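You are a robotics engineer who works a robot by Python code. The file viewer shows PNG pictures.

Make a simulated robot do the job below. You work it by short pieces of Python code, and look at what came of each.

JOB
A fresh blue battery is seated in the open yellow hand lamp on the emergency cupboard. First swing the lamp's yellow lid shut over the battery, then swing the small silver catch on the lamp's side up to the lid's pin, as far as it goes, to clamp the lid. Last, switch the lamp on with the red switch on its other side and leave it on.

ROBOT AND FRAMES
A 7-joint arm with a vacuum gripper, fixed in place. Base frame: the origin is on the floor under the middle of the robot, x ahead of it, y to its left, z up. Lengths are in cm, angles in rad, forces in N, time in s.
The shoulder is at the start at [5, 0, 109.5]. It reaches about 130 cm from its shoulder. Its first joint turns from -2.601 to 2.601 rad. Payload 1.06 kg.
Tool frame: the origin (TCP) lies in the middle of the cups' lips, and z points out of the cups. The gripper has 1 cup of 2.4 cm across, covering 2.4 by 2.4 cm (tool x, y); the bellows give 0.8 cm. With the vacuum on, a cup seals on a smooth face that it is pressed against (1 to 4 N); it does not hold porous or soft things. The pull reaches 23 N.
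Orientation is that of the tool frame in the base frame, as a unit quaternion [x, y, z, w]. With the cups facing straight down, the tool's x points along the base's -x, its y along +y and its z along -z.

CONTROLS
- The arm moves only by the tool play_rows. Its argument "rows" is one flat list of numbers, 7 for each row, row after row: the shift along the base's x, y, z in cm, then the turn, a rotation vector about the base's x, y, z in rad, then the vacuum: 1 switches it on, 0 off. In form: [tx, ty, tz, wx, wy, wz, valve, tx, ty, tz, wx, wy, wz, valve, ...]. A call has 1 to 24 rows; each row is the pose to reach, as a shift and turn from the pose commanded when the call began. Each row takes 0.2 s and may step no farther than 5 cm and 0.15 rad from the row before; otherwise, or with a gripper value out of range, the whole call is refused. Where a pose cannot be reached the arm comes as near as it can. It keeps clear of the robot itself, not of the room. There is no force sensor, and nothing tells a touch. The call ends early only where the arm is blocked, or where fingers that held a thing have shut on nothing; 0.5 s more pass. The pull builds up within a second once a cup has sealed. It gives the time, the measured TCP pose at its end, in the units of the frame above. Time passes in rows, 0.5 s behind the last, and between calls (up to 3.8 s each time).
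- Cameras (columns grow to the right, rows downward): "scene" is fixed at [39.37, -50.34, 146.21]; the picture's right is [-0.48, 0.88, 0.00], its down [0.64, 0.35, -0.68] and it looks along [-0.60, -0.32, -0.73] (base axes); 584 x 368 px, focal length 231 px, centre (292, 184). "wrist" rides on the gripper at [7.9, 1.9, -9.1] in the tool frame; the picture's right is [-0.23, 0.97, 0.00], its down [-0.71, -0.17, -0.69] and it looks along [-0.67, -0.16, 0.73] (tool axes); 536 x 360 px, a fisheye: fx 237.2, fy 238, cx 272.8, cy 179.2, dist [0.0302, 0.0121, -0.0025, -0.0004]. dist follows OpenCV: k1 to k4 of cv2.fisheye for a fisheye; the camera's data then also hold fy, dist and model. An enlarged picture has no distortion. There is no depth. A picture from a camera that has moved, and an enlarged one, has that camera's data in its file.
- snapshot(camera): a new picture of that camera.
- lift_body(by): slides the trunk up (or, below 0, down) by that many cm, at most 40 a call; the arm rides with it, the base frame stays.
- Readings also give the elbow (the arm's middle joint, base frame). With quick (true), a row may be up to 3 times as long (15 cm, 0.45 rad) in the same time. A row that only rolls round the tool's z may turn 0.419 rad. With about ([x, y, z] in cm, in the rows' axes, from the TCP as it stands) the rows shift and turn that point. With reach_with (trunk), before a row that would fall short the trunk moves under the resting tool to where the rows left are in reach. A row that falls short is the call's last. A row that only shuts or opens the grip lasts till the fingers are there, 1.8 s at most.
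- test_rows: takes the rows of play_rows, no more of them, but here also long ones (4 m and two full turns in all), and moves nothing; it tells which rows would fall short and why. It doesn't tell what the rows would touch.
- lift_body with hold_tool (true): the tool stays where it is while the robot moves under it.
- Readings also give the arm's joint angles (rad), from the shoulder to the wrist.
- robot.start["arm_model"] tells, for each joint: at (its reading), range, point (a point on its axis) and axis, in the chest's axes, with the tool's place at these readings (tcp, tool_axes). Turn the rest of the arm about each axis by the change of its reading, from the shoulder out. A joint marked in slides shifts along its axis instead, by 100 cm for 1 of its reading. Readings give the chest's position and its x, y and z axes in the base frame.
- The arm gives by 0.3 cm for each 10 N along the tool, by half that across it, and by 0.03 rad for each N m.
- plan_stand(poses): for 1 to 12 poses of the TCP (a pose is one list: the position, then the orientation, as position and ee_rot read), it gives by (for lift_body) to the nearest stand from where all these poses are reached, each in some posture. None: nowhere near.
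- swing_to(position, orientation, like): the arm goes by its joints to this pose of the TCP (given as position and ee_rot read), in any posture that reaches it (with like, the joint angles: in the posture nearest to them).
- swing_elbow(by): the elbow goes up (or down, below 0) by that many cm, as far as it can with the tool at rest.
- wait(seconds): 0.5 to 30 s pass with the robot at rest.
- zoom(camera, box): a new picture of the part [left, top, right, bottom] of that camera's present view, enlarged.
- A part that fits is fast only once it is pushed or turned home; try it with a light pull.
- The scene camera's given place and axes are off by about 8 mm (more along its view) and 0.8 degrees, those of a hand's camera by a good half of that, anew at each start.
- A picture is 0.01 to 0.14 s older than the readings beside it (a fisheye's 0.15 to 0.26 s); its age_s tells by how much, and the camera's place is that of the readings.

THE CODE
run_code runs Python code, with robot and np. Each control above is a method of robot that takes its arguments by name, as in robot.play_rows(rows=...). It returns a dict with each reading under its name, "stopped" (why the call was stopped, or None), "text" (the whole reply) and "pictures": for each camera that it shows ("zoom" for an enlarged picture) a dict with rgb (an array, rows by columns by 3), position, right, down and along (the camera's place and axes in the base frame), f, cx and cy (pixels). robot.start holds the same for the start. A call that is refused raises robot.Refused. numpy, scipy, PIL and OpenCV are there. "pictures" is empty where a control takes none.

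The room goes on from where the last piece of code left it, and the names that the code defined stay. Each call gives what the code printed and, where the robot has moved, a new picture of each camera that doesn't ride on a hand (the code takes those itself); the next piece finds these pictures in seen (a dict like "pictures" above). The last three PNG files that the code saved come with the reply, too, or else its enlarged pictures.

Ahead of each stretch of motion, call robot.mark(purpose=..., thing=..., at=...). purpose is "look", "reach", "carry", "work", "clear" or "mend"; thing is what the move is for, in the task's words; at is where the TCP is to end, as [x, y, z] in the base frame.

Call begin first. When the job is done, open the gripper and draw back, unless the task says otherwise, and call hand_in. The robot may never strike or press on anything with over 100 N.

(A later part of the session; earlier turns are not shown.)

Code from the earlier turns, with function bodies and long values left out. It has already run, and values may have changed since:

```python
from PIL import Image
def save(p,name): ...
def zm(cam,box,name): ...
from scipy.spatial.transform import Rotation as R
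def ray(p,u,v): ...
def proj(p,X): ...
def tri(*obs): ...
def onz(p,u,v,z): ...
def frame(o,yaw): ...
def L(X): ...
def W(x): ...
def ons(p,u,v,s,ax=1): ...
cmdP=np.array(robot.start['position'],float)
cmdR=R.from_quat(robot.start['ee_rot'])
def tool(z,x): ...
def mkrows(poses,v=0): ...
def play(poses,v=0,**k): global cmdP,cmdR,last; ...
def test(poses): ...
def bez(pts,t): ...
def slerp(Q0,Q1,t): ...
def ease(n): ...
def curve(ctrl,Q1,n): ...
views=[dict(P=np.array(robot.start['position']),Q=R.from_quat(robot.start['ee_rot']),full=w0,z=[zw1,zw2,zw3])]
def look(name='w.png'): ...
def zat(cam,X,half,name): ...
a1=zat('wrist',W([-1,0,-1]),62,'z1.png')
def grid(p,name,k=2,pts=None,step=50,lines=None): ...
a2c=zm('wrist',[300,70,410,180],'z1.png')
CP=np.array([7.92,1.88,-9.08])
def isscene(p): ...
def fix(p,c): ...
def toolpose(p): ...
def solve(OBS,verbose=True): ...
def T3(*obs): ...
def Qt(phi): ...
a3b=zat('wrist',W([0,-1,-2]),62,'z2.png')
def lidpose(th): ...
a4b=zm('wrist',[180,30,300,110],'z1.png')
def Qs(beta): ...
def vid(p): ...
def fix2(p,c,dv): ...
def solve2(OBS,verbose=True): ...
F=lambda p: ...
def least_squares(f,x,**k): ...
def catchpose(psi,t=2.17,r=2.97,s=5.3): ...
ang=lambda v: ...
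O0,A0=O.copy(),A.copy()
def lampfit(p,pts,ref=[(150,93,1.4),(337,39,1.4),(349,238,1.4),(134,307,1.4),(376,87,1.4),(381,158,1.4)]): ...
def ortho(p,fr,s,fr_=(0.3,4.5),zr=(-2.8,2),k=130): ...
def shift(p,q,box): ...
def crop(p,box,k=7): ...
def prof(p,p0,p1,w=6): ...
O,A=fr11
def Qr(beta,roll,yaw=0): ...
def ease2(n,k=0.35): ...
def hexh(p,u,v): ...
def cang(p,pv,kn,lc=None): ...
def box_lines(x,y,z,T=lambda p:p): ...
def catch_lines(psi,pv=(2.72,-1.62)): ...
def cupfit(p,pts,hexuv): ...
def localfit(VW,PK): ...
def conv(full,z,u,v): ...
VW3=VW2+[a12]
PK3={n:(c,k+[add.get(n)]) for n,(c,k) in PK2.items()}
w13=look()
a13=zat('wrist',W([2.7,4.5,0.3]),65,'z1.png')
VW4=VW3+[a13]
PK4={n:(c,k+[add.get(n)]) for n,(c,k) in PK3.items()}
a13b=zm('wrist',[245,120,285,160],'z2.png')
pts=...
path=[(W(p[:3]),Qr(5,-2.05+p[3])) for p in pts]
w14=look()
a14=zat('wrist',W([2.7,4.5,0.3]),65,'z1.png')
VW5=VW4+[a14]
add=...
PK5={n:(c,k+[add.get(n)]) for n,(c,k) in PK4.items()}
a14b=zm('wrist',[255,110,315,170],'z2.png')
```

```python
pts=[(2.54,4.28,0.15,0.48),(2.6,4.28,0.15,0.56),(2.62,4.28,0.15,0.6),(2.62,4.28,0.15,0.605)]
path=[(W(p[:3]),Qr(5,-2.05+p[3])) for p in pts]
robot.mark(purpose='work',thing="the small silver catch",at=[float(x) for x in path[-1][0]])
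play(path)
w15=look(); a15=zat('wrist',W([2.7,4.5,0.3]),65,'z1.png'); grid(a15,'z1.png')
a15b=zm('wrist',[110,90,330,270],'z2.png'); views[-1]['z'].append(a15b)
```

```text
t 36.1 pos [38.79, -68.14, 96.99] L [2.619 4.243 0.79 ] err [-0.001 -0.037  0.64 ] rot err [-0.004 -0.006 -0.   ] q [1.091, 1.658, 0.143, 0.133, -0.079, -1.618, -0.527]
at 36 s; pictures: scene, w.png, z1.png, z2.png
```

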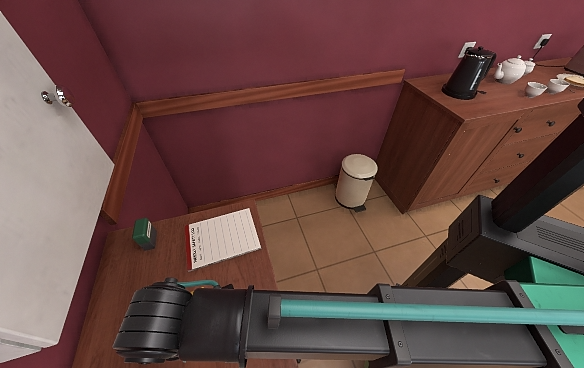

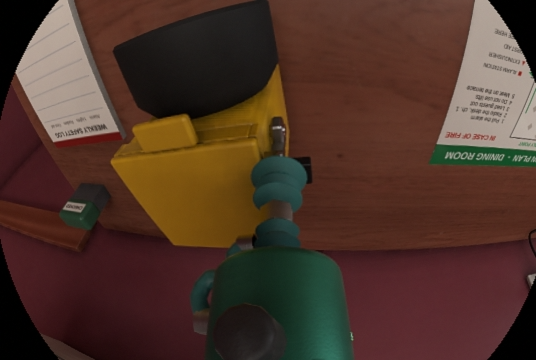

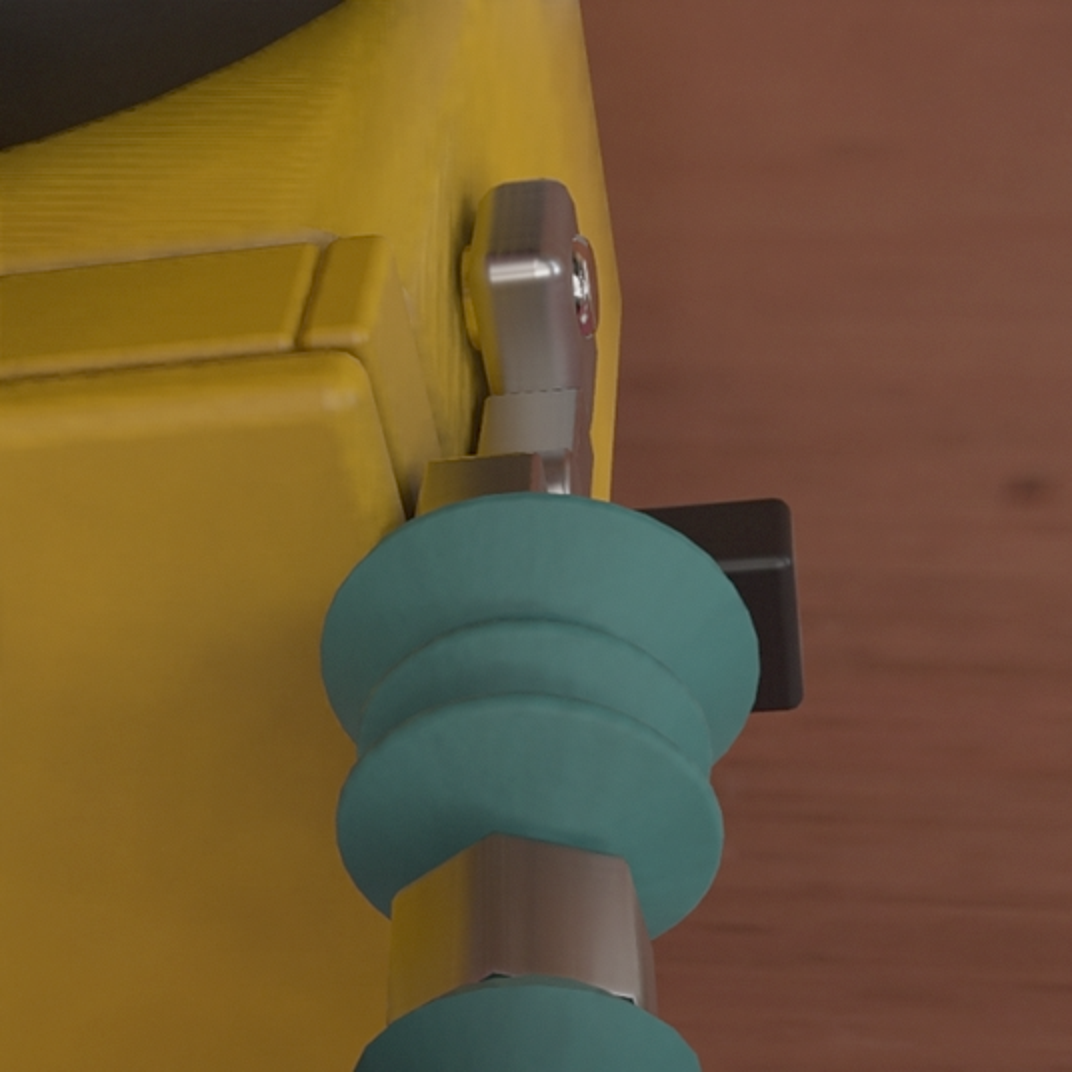

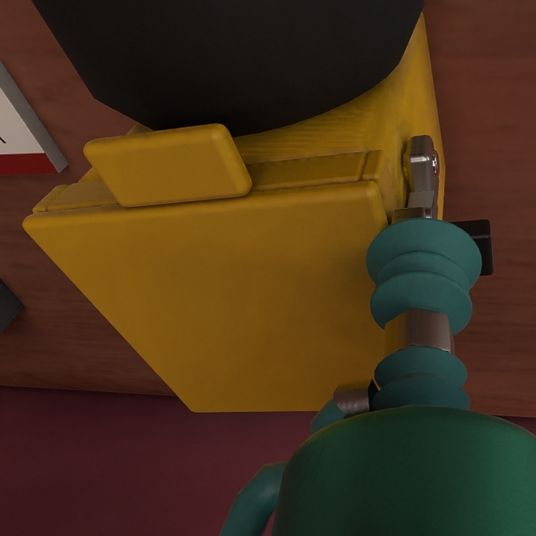

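```python
O1,A1=O.copy(),A.copy()
O,A=O0,A0
print('tf',T3((a2c,248,134),(a4b,203,222),(a3b,476,261)),'tb',T3((a2c,184,150),(a4b,86,248),(a3b,390,281)),'bf',T3((a2c,221,110),(a4b,249,197),(a1,272,79)))
print('wall f',T3((a2c,251,153),(a4b,218,259)),'wall b',T3((a2c,185,171),(a4b,101,290)))
O,A=frame(O1+np.array([0.1,-0.15,0])@A1,np.radians(141))
def Qsw(t): return R.from_rotvec([0,0,np.radians(-0.74*(1-t)-14*t)])*Qr(5-63*t,-1.445)
M=A@Qsw(1).as_matrix(); zt=M[:,2]; lead=np.array([0,1,0])-zt*zt[1]; lead/=np.linalg.norm(lead); print(zt,lead,(Qsw(0)*cmdR.inv()).magnitude())
Ct=np.array([0.1,-4.75,-3.3])-1.15*lead; print('contact TCP',Ct)
hov=Ct-1.7*zt+[0,-0.3,0]
ctrl=[cmdP,W([2.5,4.9,6.5]),W([1.2,-3,5.5]),W([0,-10.5,4]),W(hov)]
ts=(1-np.cos(np.pi*np.arange(1,16)/15))/2; ts=0.8*ts+0.2*np.sin(np.pi/2*np.arange(1,16)/15)
path=[(bez(ctrl,t),Qsw(max(0,(t-0.08)/0.92))) for t in ts]
pr=cmdR
for P,Q in path: print(L(P),L(P)-19.3*(A@Q.as_matrix())[:,2],round((Q*pr.inv()).magnitude(),3)); pr=Q
test(path+[(W(Ct+[0,1.5,-0.3]),Qsw(1))])
```

```text
tf (array([ 0.923, -4.776, -2.658]), [0.05, 0.03, 0.06]) tb (array([-0.61 , -4.807, -2.595]), [0.06, 0.06, 0.05]) bf (array([ 0.984, -4.381, -5.289]), [0.06, 0.1, 0.06])
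wall f (array([ 0.98 , -4.316, -2.526]), [0.05, 0.05]) wall b (array([-0.657, -4.315, -2.537]), [0.07, 0.07])
[-0.205  0.823 -0.53 ] [0.297 0.568 0.767] 3.470695903569189e-05
contact TCP [-0.242 -5.403 -4.182]
[2.46  4.471 0.865] [ 2.439  6.153 20.092] 0.0
[2.43  4.321 1.84 ] [ 2.408  6.003 21.067] 0.0
[2.345 3.842 2.886] [ 2.336  4.183 22.183] 0.071
[2.184 2.897 3.806] [ 2.249  1.5   23.055] 0.092
[1.939 1.443 4.443] [ 2.169 -1.922 23.445] 0.105
[ 1.622 -0.433  4.695] [ 2.125 -5.891 23.201] 0.115
[ 1.265 -2.521  4.524] [  2.15  -10.076  22.262] 0.12
[ 0.909 -4.536  3.939] [  2.266 -14.076  20.661] 0.12
[ 0.596 -6.197  2.987] [  2.482 -17.509  18.51 ] 0.116
[ 0.356 -7.307  1.754] [  2.783 -20.11   15.991] 0.107
[ 0.202 -7.812  0.365] [  3.134 -21.794  13.341] 0.094
[ 0.125 -7.815 -1.016] [  3.488 -22.668  10.84 ] 0.078
[ 0.102 -7.535 -2.198] [  3.791 -22.974   8.78 ] 0.058
[ 0.104 -7.23  -2.998] [  3.995 -23.003   7.421] 0.036
[ 0.107 -7.102 -3.282] [  4.067 -22.983   6.946] 0.012
would fall short: row 11, 12, 13, 14, 15, 16 (row 11: the arm would meet the robot's body; short by 0.6 cm and 0.035 rad; the last pose is in reach with the trunk moved by 5.0 cm; with reach_with the robot looks for a place from which the rows are in reach)
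at 36 s; pictures: scene
```

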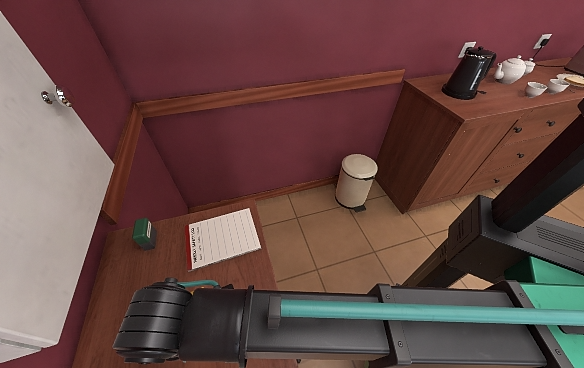

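```python
def swpath(yaw,roll,beta=58):
    def Qsw(t): return R.from_rotvec([0,0,np.radians(-0.74*(1-t)+yaw*t)])*Qr(5-(5+beta)*t,-1.445+(roll+1.445)*t)
    M=A@Qsw(1).as_matrix(); zt=M[:,2]; lead=np.array([0,1,0])-zt*zt[1]; lead/=np.linalg.norm(lead)
    Ct=np.array([0.1,-4.75,-3.0])-1.15*lead; hov=Ct-1.7*zt+[0,-0.3,0]
    ctrl=[cmdP,W([2.5,4.9,6.5]),W([1.2,-3,5.5]),W([0,-10.5,4]),W(hov)]
    return [(bez(ctrl,t),Qsw(max(0,(t-0.08)/0.92))) for t in ts],Ct,zt,lead
for yaw,roll in [(-18,-1.445),(-22,-1.445),(-26,-1.445),(-14,-2.2),(-14,-0.7),(-14,-3.0)]:
    path,Ct,zt,lead=swpath(yaw,roll); print(yaw,roll,end=' '); test(path+[(W(Ct+[0,1.5,-0.3]),path[-1][1])])
```

```text
-18 -1.445 would fall short: row 11, 12, 13, 14, 15, 16 (row 11: the arm would meet the robot's body; short by 0.6 cm and 0.035 rad; the last pose is in reach with the trunk moved by 5.0 cm; with reach_with the robot looks for a place from which the rows are in reach)
-22 -1.445 would fall short: row 11, 12, 13, 14, 15, 16 (row 11: the arm would meet the robot's body; short by 0.6 cm and 0.035 rad; another posture of the arm reaches the last pose; with reach_with the robot looks for a place from which the rows are in reach)
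-26 -1.445 would fall short: row 11 (row 11: the arm would meet the robot's body; short by 0.7 cm and 0.052 rad; another posture of the arm reaches the last pose; with reach_with the robot looks for a place from which the rows are in reach)
-14 -2.2 would fall short: row 8, 9, 10, 11, 12, 13, 14, 15, 16 (row 8: the arm would meet the robot's body; short by 1.9 cm and 0.14 rad; another posture of the arm reaches the last pose; with reach_with the robot looks for a place from which the rows are in reach)
-14 -0.7 every row is in reach
-14 -3.0 every row is in reach
at 36 s; pictures: scene
```

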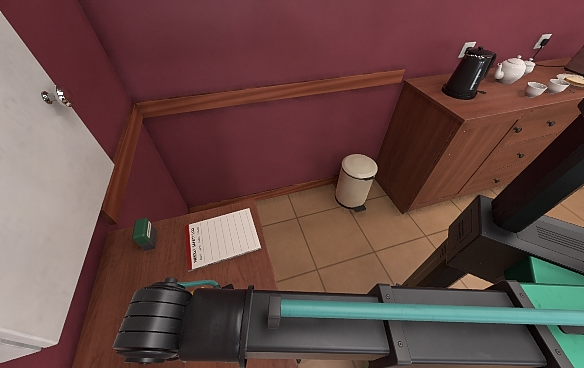

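```python
path,Ct,zt,lead=swpath(-14,-0.75); Qs_=path[-1][1]
pr=cmdR; mx=0
for P,Q in path: mx=max(mx,(Q*pr.inv()).magnitude()); pr=Q
print(mx,'camera',L(path[-1][0]+Qs_.apply(CP)))
txt=robot.test_rows(rows=mkrows(path+[(W(Ct+[0,1.5,-0.3]),Qs_)]))['text']; print(txt)
if mx<0.15 and txt.startswith('every'):
    robot.mark(purpose='reach',thing="the red switch",at=[float(x) for x in W(Ct)])
    play(path)
    w16=look(); a16=zat('wrist',W([0,-4.6,-3]),65,'z1.png'); grid(a16,'z1.png'); s13=zm('scene',[135,280,250,365],'z2.png'); s14=zm('scene',[160,325,225,368],'z3.png')
```

```text
0.12914314014608705 camera [  9.122 -15.256  -1.998]
every row is in reach
t 39.3 pos [33.4, -78.6, 93.21] L [ 0.068 -7.096 -2.99 ] err [-0.039  0.006 -0.008] rot err [-0.003 -0.001  0.002] q [1.4, 1.504, 0.215, 0.204, 0.935, -1.927, -1.148]
at 39 s; pictures: scene, z1.png, z2.png, z3.png
```

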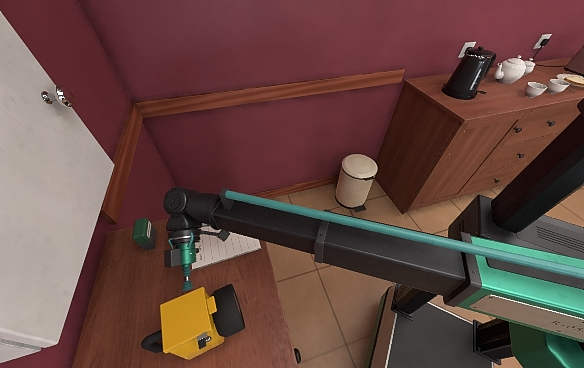

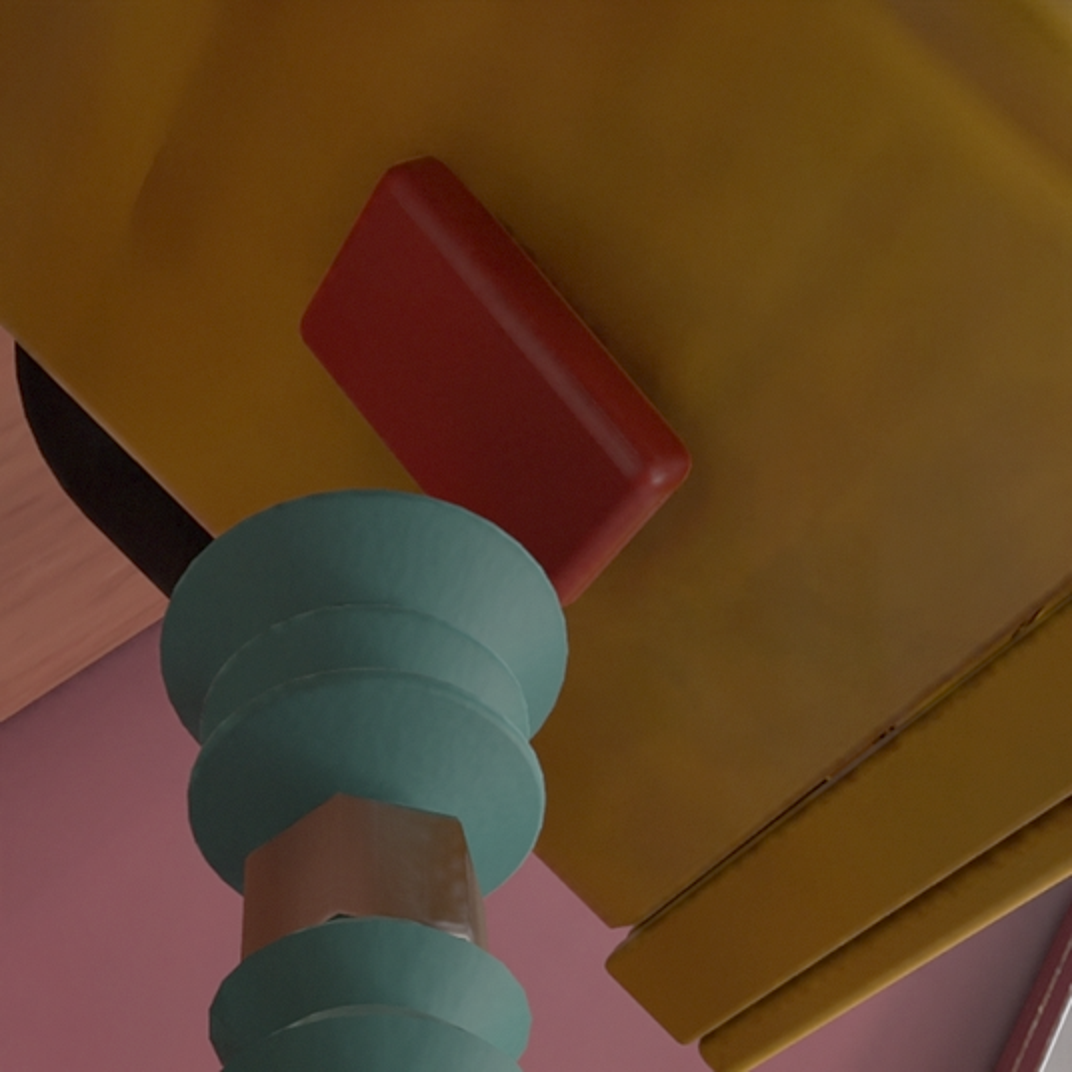

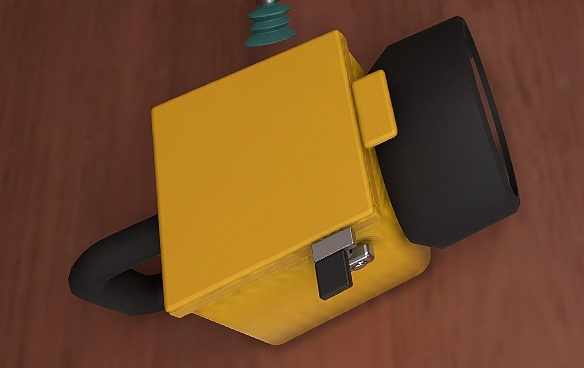

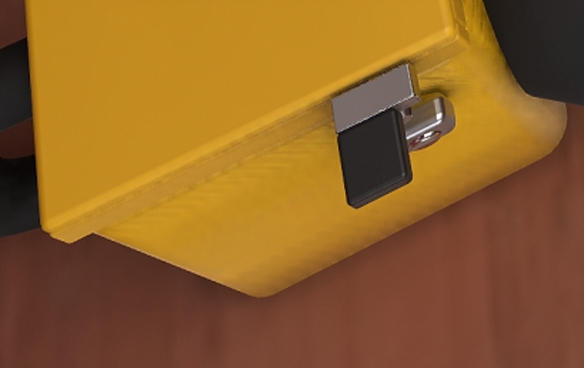

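```python
fr13=lampfit(s13,[(151,107),(338,28),(376,212),(165,311),(384,69),(398,134)])
O,A=fr13
print('TCP',L(cmdP),L(toolpose(w16)[0]))
for n,(u,v,f) in dict(tf=(657,478,0.92),bf=(392,172,0.95),bb=(301,328,-0.7),tfwall=(692,462,0.98),bfwall=(431,156,0.98)).items(): print(n,ons(F(a16),u/2,v/2,f,0))
for n,(u,v,s) in dict(tf=(657,478,-4.78),bf=(392,172,-4.38),bb=(301,328,-4.38),lidBLlow=(605,966,-4.0),caseBL=(612,927,-3.7)).items(): print(n,ons(F(a16),u/2,v/2,s))
print('lid BL',T3((s13,151,107),(a16,354,530)))
grid(w16,'z1.png')
```

```text
turn 7.593047035509217 shift [-0.411  0.448] res 0.04727402889757437
TCP [ 0.216 -6.999 -2.982] [ 0.225 -7.049 -2.969]
tf [ 0.92  -4.658 -2.501]
bf [ 0.95  -4.292 -5.317]
bb [-0.7   -4.242 -5.325]
tfwall [ 0.98  -4.345 -2.416]
bfwall [ 0.98  -3.885 -5.264]
tf [ 1.013 -4.78  -2.493]
bf [ 1.015 -4.38  -5.287]
bb [-0.578 -4.38  -5.279]
lidBLlow [-3.779 -4.     0.023]
caseBL [-3.681 -3.7   -0.163]
lid BL (array([-3.954, -3.915,  1.336]), [0.12, 0.12])
at 39 s; pictures: z1.png
```

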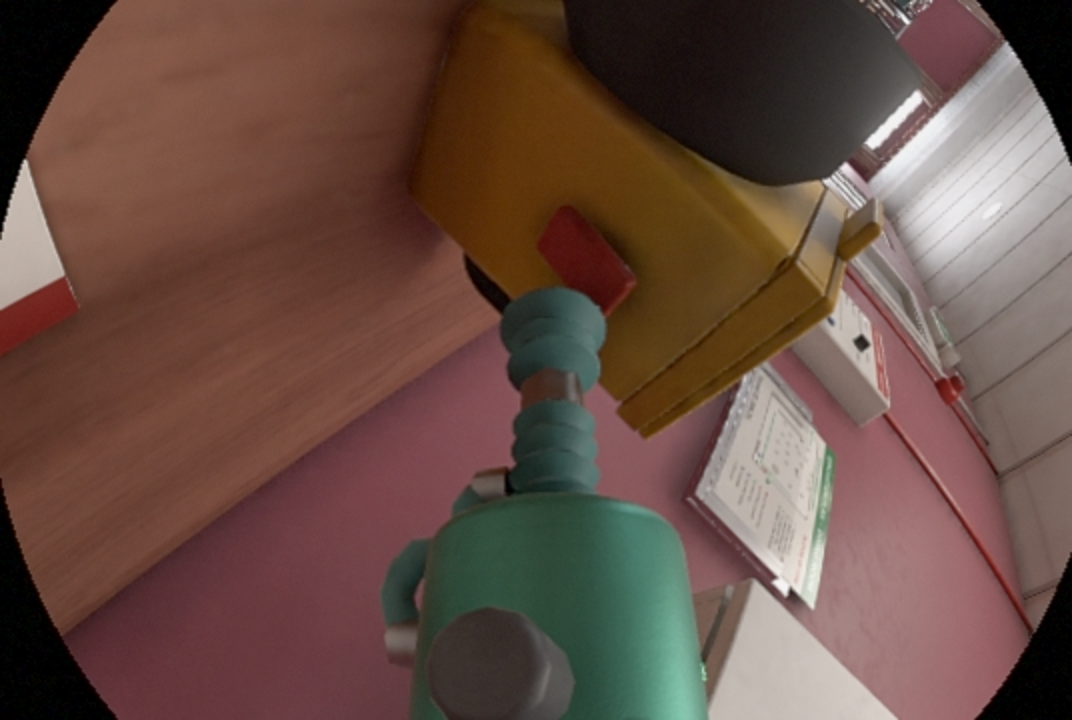

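```python
M=A@cmdR.as_matrix(); zt=M[:,2]; lead=np.array([0,1,0])-zt*zt[1]; lead/=np.linalg.norm(lead)
Ct=np.array([0.15,-4.72,-2.8])-1.15*lead; print(Ct)
Pe=Ct+[-0.03,0.7,-0.15]
ctrl=[cmdP,W(Ct+[0,-0.4,0]),W(Pe)]
path=[(bez(ctrl,t),cmdR) for t in (0.14,0.36,0.58,0.76,0.9,0.98,1.0)]
robot.mark(purpose='work',thing="the red switch",at=[float(x) for x in W(Pe)])
play(path)
w17=look(); a17=zat('wrist',W([0,-4.6,-3]),65,'z1.png'); grid(a17,'z1.png'); s15=zm('scene',[135,265,290,365],'z2.png')
```

```text
[-0.221 -5.383 -3.663]
t 40.8 pos [35.12, -77.21, 92.28] L [-0.345 -4.844 -3.92 ] err [-0.094 -0.161 -0.107] rot err [-0.003 -0.001  0.002] q [1.377, 1.494, 0.209, 0.199, 0.939, -1.902, -1.143]
at 41 s; pictures: scene, w.png, z1.png, z2.png
```

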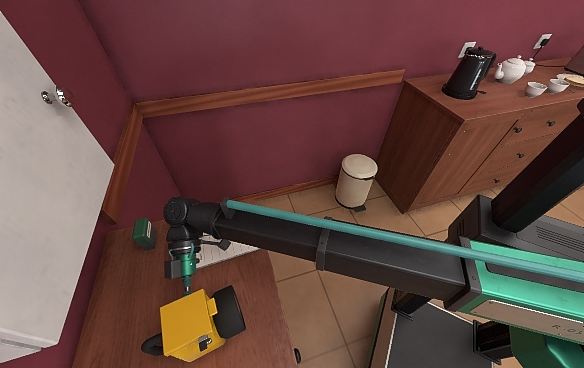

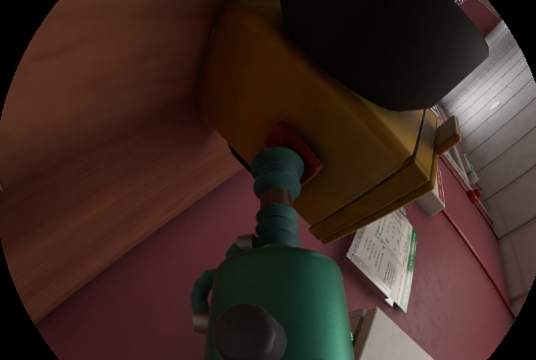

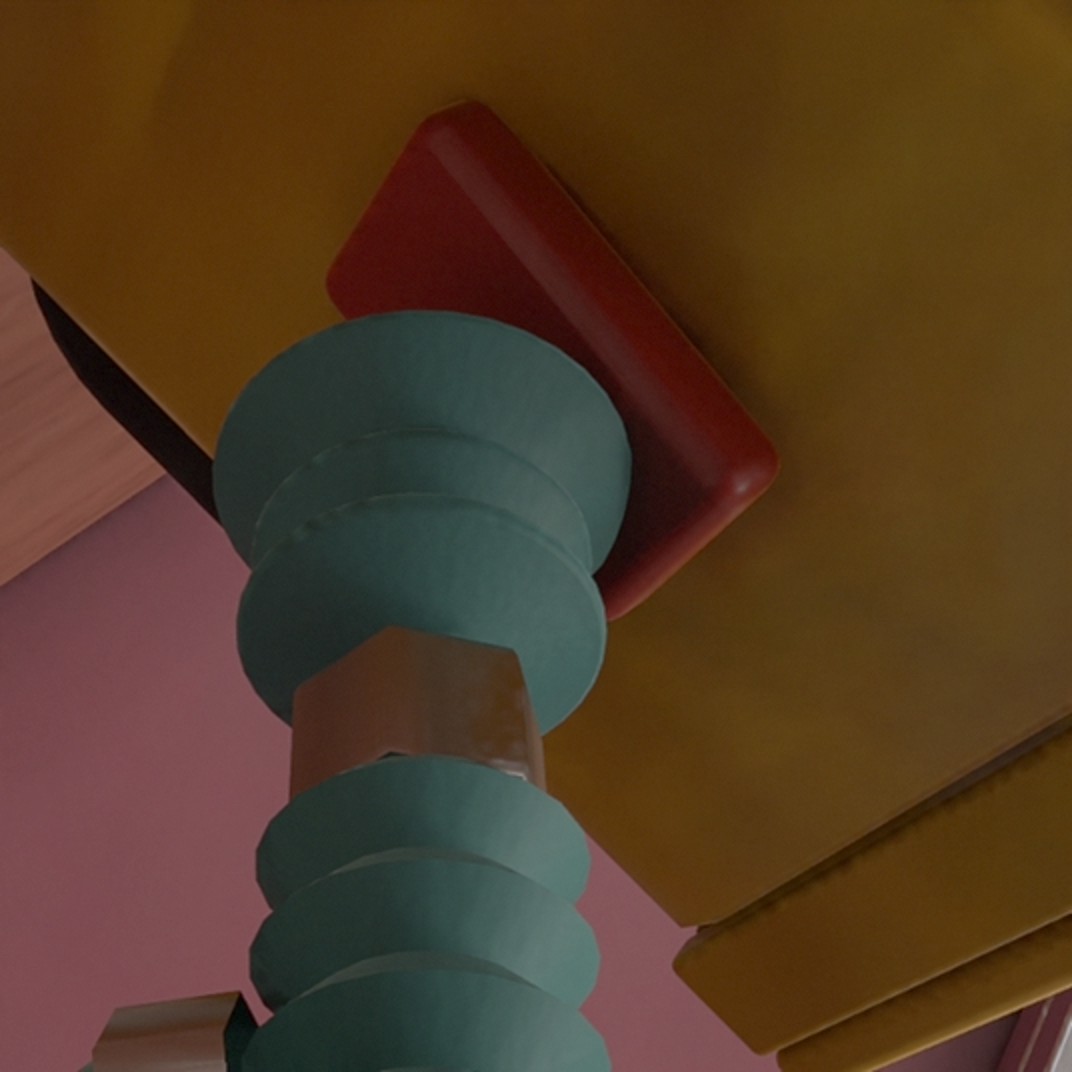

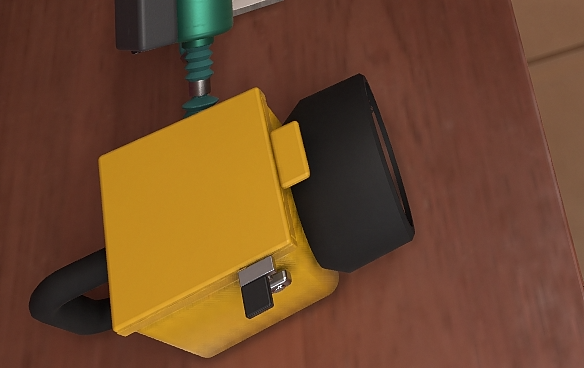

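```python
fr15=lampfit(s15,[(98,157),(258,87),(291,244),(112,331),(297,120),(310,176)])
print(L(fr15[0]))
cupfit(a17,[(213,475),(235,400),(310,335),(420,310),(530,333),(605,392),(632,470),(615,540),(228,535)],(196,313))
for n,(u,v,f) in dict(tf=(742,484,0.92),bf=(425,120,0.95),bb=(327,287,-0.7),tfwall=(780,462,0.98),bfwall=(475,99,0.98),lidBLlow=(672,965,-3.779),caseBL=(681,926,-3.681)).items(): print(n,ons(F(a17),u/2,v/2,f,0))
for n,(u,v,u2,v2) in dict(lidFLlow=(396,127.5,412,155),lidFLtop=(414,155,433,189),baseBL=(205,93,197,110)).items(): print(n,ons(F(w16),u,v,4.2 if 'F' in n else -3.7,0),ons(F(w17),u2,v2,4.2 if 'F' in n else -3.7,0))
s16=zm('scene',[222,280,262,335],'z2.png'); grid(w17,'z1.png')
```

```text
turn 8.341022538029286 shift [-0.117  0.788] res 0.07385905477151855
[-0.027  0.449  0.   ]
[-0.018 -0.025  1.61 ] comp 0.19 rms 0.4 lip centre [-0.372 -5.091 -3.602] axis [-0.239  0.829 -0.506] TCP [-0.403 -4.957 -3.747] toolz [-0.23   0.815 -0.532]
tf [ 0.92  -4.572 -2.265]
bf [ 0.95  -4.266 -5.03 ]
bb [-0.7   -4.172 -5.011]
tfwall [ 0.98  -4.282 -2.196]
bfwall [ 0.98  -3.851 -4.961]
lidBLlow [-3.779 -3.77   0.127]
caseBL [-3.681 -3.514 -0.019]
lidFLlow [ 4.2   -3.429 -0.14 ] [ 4.2   -3.702 -0.06 ]
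lidFLtop [ 4.2   -4.1    1.284] [ 4.2   -4.275  1.369]
baseBL [ -3.7    -3.25  -11.433] [ -3.7    -3.405 -10.608]
at 41 s; pictures: z2.png, z1.png
```

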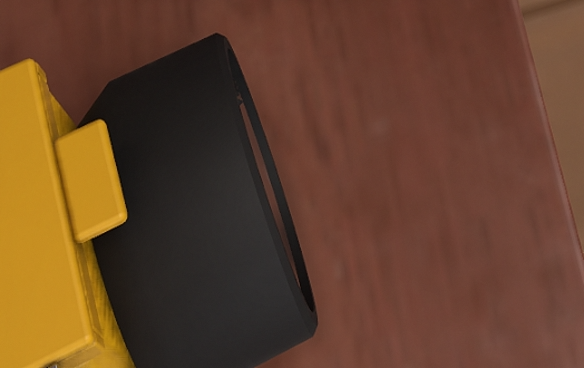

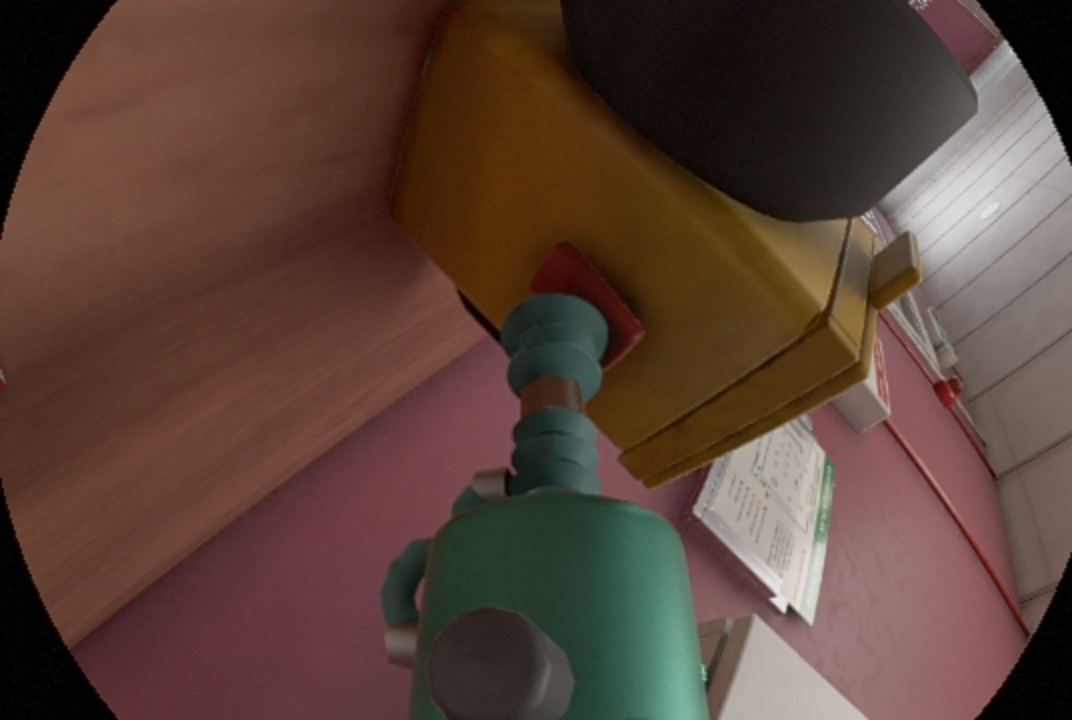

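```python
s17=zm('scene',[160,325,225,368],'z2.png')
Image.fromarray(np.dstack([s14['rgb'].mean(2),s17['rgb'].mean(2),s17['rgb'].mean(2)]).astype(np.uint8)).resize((1168,736)).point(lambda x:min(255,x*1.7)).save('z1.png')
print(L(onz(F(s13),275,346,85.1)),L(onz(F(s15),207,358,85.1)))
a17b=zm('wrist',[255,110,335,190],'z3.png'); grid(a17b,'z3.png')
```

```text
[ -3.647   4.218 -11.1  ] [ -3.547   4.701 -11.1  ]
at 41 s; pictures: z2.png, z1.png, z3.png
```

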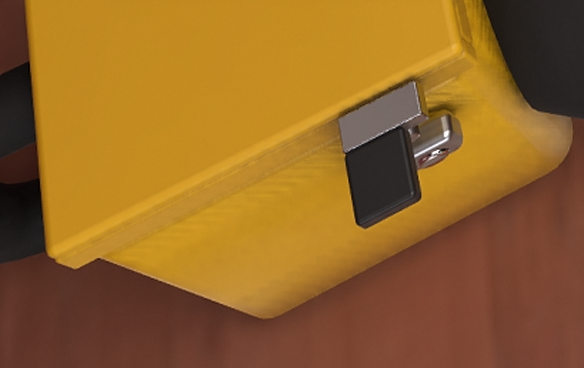

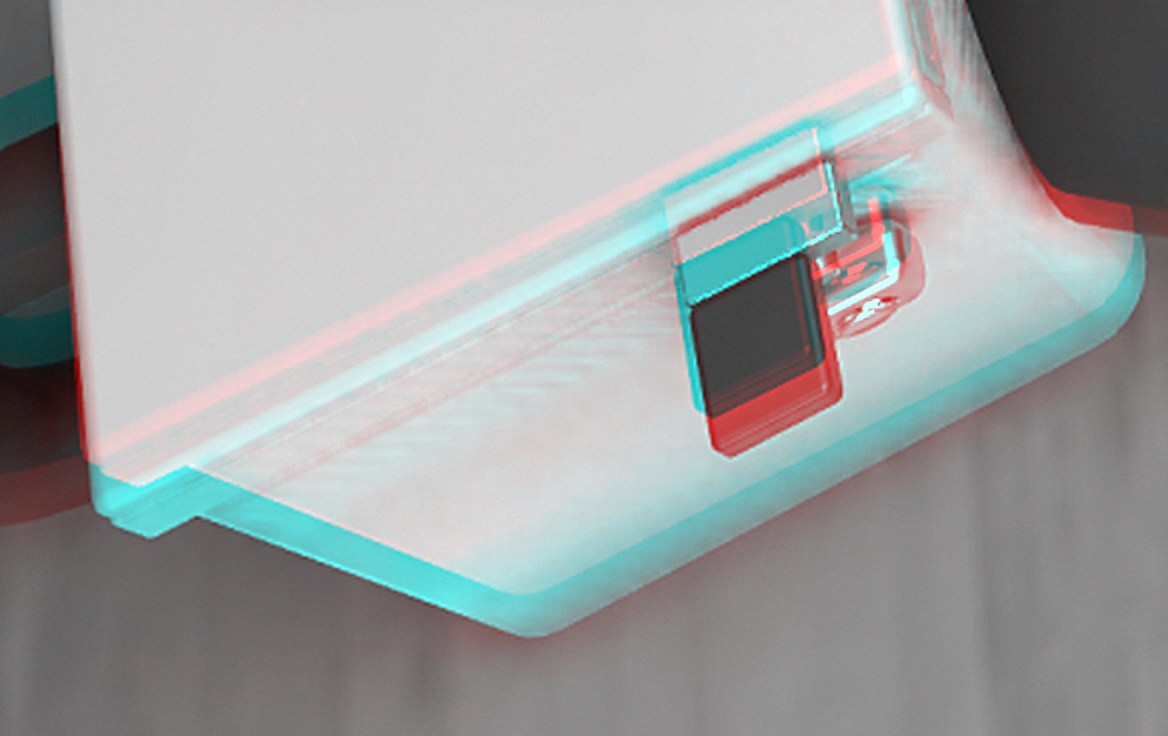

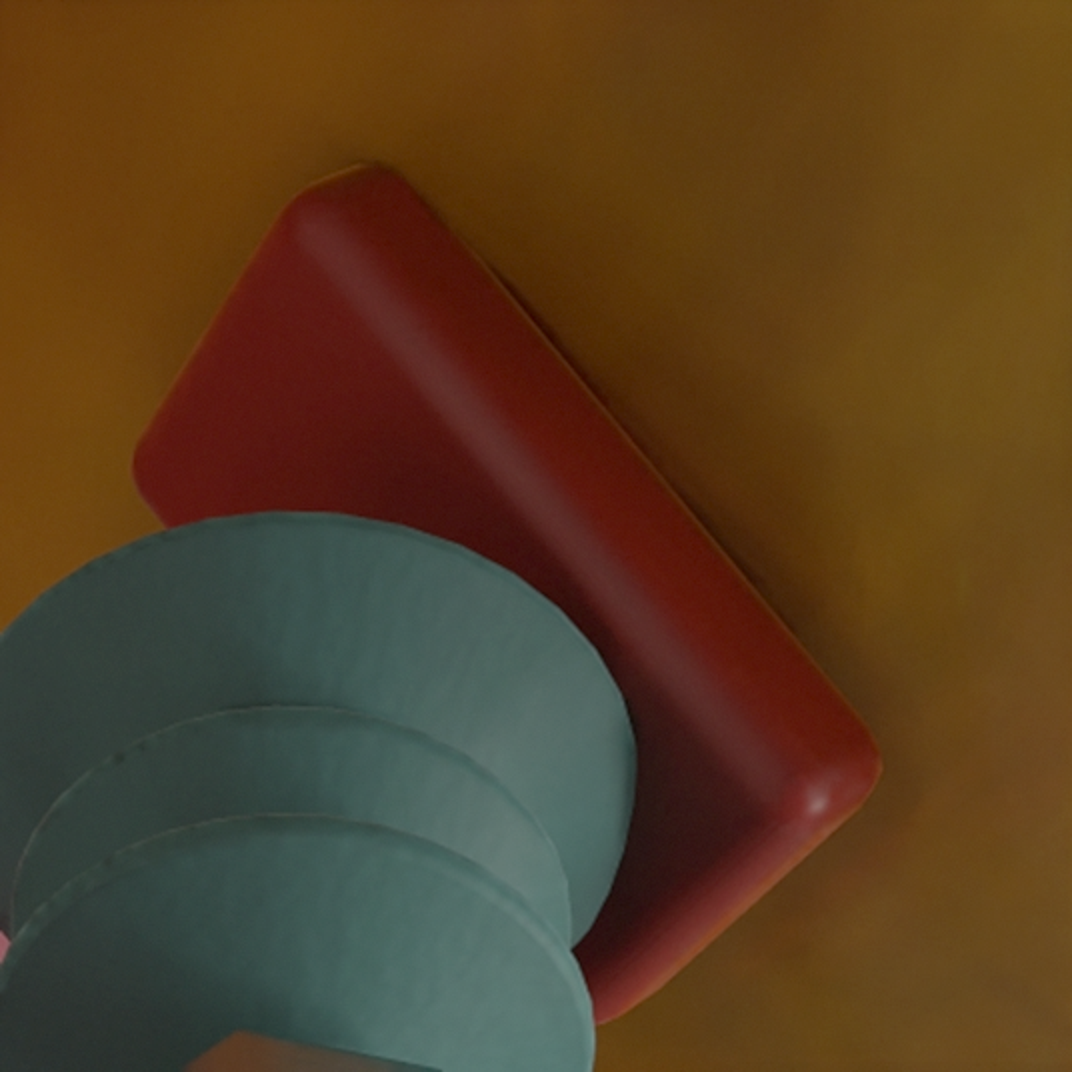

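```python
l=L(cmdP)
pts=[(0.05,-0.5,0.1),(0.12,-1.15,0.4),(0.15,-1.4,0.55),(0.1,0.7,0.47),(0.1,0.72,0.47)]
path=[(W(l+p),cmdR) for p in pts]
robot.mark(purpose='work',thing="the red switch",at=[float(x) for x in path[-1][0]])
play(path)
w18=look(); a18=zat('wrist',W([0,-4.0,-3]),65,'z1.png'); grid(a18,'z1.png'); s18=zm('scene',[135,265,290,365],'z2.png')
```

```text
t 42.3 pos [35.41, -76.42, 92.8] L [-0.096 -4.041 -3.4  ] err [ 0.056 -0.077 -0.057] rot err [-0.003 -0.001  0.002] q [1.374, 1.497, 0.206, 0.195, 0.941, -1.902, -1.138]
at 42 s; pictures: scene, w.png, z1.png, z2.png
```

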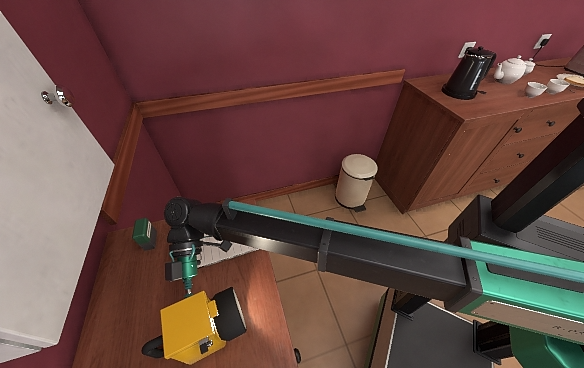

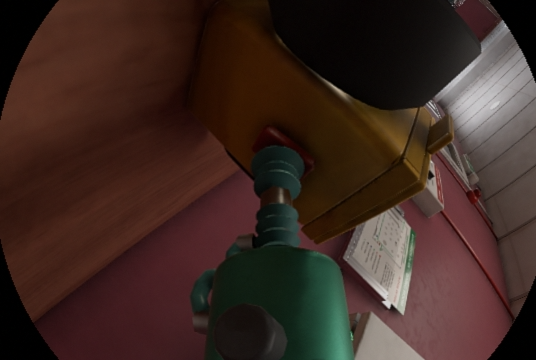

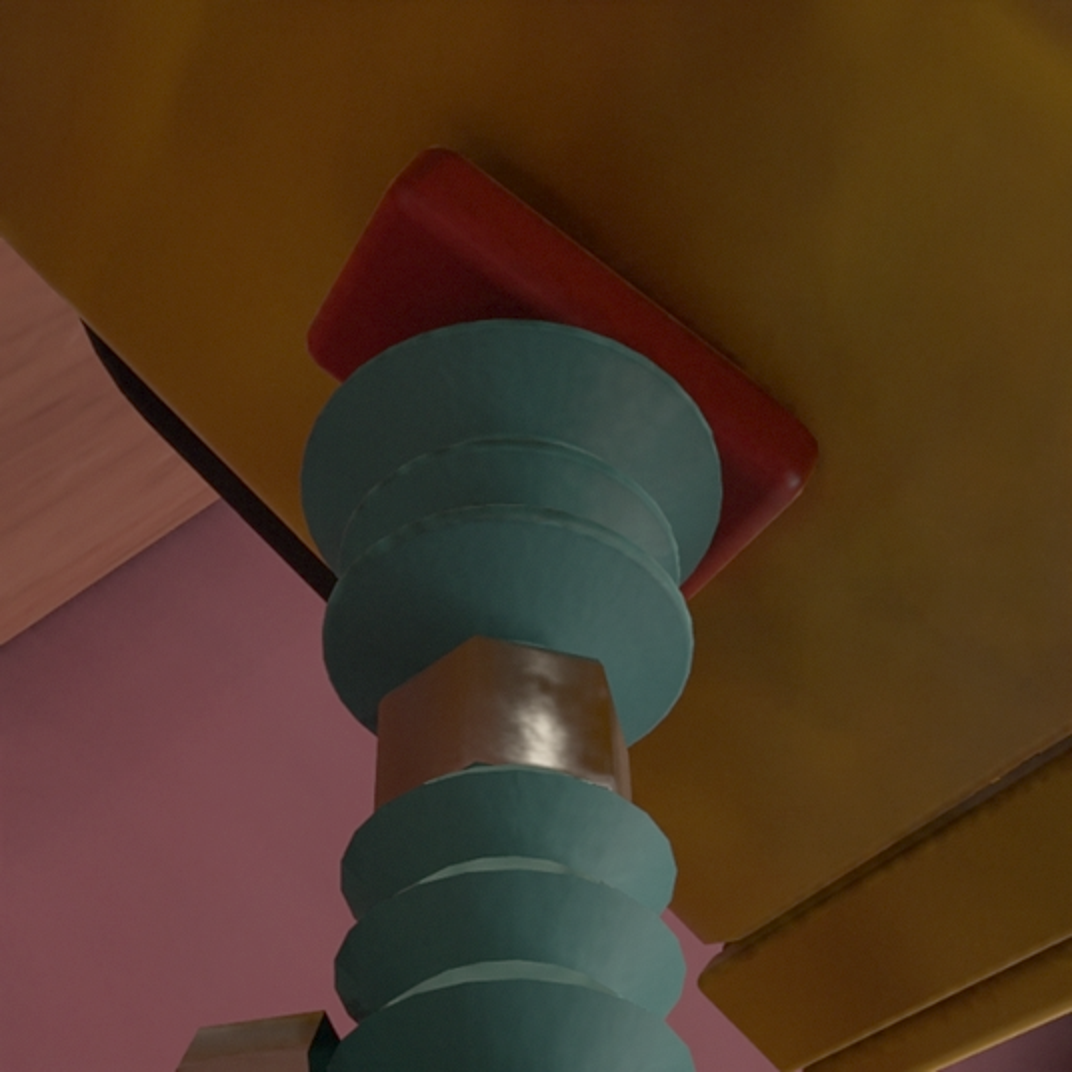

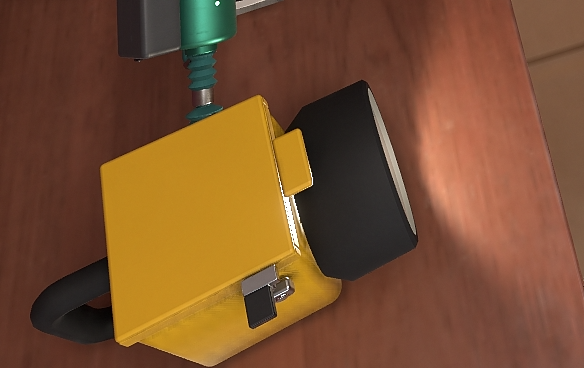

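```python
l=L(cmdP); Pe=W(l-12*zt+[2,0,1])
path=curve([W(l-4*zt+[0,-1,-0.5]),Pe],cmdR,6)
txt=robot.test_rows(rows=mkrows(path))['text']; print(txt)
if txt.startswith('every'):
    robot.mark(purpose='clear',thing="the red switch",at=[float(x) for x in Pe])
    play(path); robot.wait(seconds=1.0)
    w19=look(); a19=zat('wrist',W([0,-3,-3]),70,'z1.png'); s19=zm('scene',[135,265,290,365],'z2.png'); s20=zm('scene',[175,330,230,365],'z3.png')
```

```text
would fall short: row 6 (row 6: joint 6 at its end (1 is at the shoulder); short by 2.0 cm and 0.017 rad; the last pose is in reach with the trunk moved by 5.0 cm; with reach_with the robot looks for a place from which the rows are in reach)
at 42 s; pictures: scene
```

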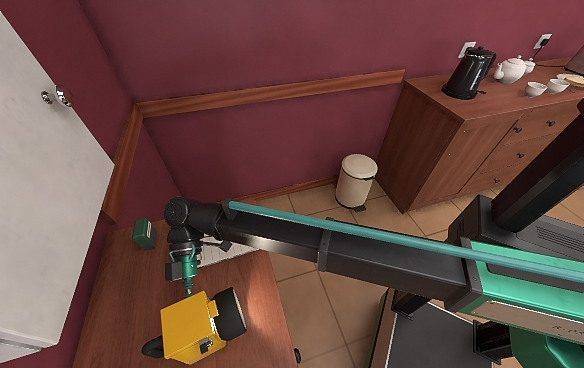

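```python
path=curve([W(l-4*zt+[0,-1,-0.5]),Pe],R.from_rotvec([0,0,-0.2])*cmdR,6)
txt=robot.test_rows(rows=mkrows(path))['text']; print(txt)
if txt.startswith('every'):
    robot.mark(purpose='clear',thing="the red switch",at=[float(x) for x in Pe])
    play(path); robot.wait(seconds=1.0)
    w19=look(); a19=zat('wrist',W([0,-3,-3]),70,'z1.png'); s19=zm('scene',[135,265,290,365],'z2.png'); s20=zm('scene',[175,330,230,365],'z3.png')
    lampfit(s19,[(100,165),(262,94),(294,252),(115,341),(300,128),(314,184)])
```

```text
every row is in reach
t 43.8 pos [25.85, -81.35, 99.92] L [  4.503 -13.764   3.72 ] err [-0.081  0.001 -0.296] rot err [-0.003  0.001 -0.002] q [1.503, 1.58, 0.208, 0.197, 0.979, -1.892, -1.023]
turn 8.31339072623346 shift [0.084 1.194] res 0.12692753930362066
at 45 s; pictures: scene, z1.png, z2.png, z3.png
```

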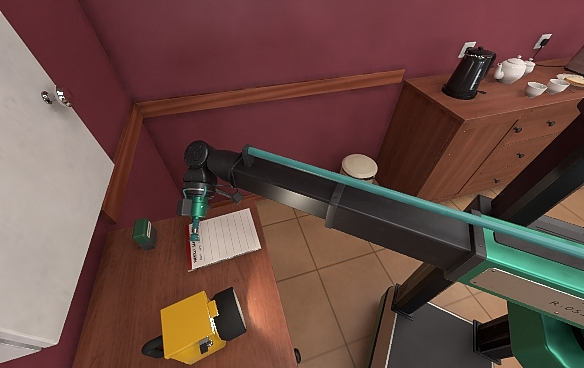

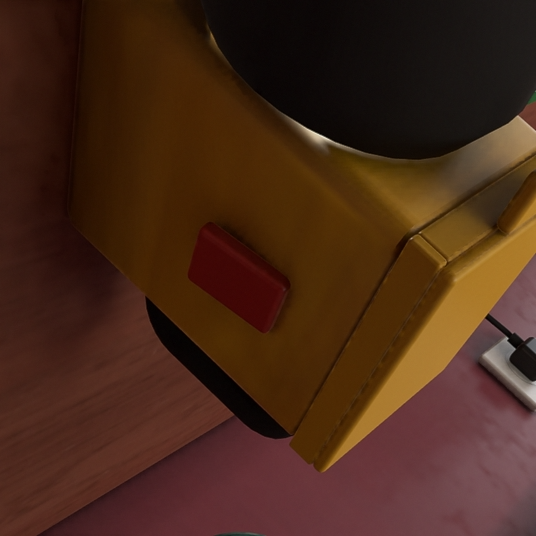

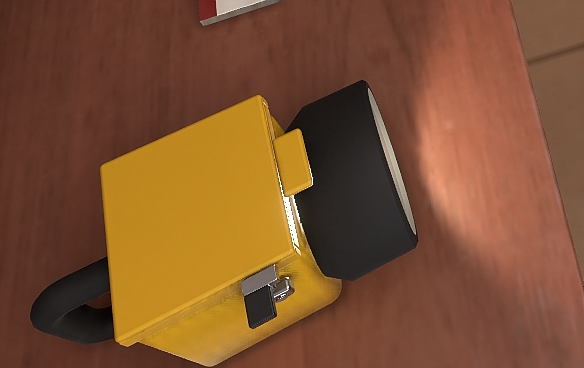

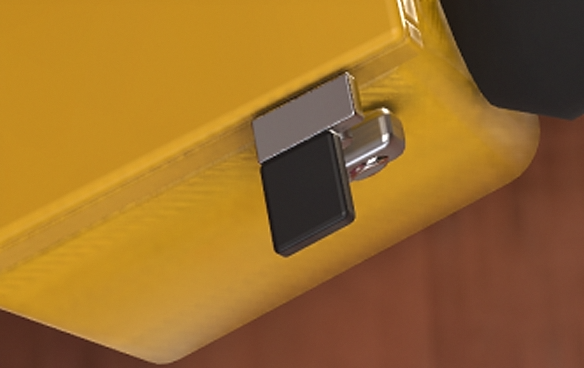

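Request:
hand_in()

```text
Handed in.
```

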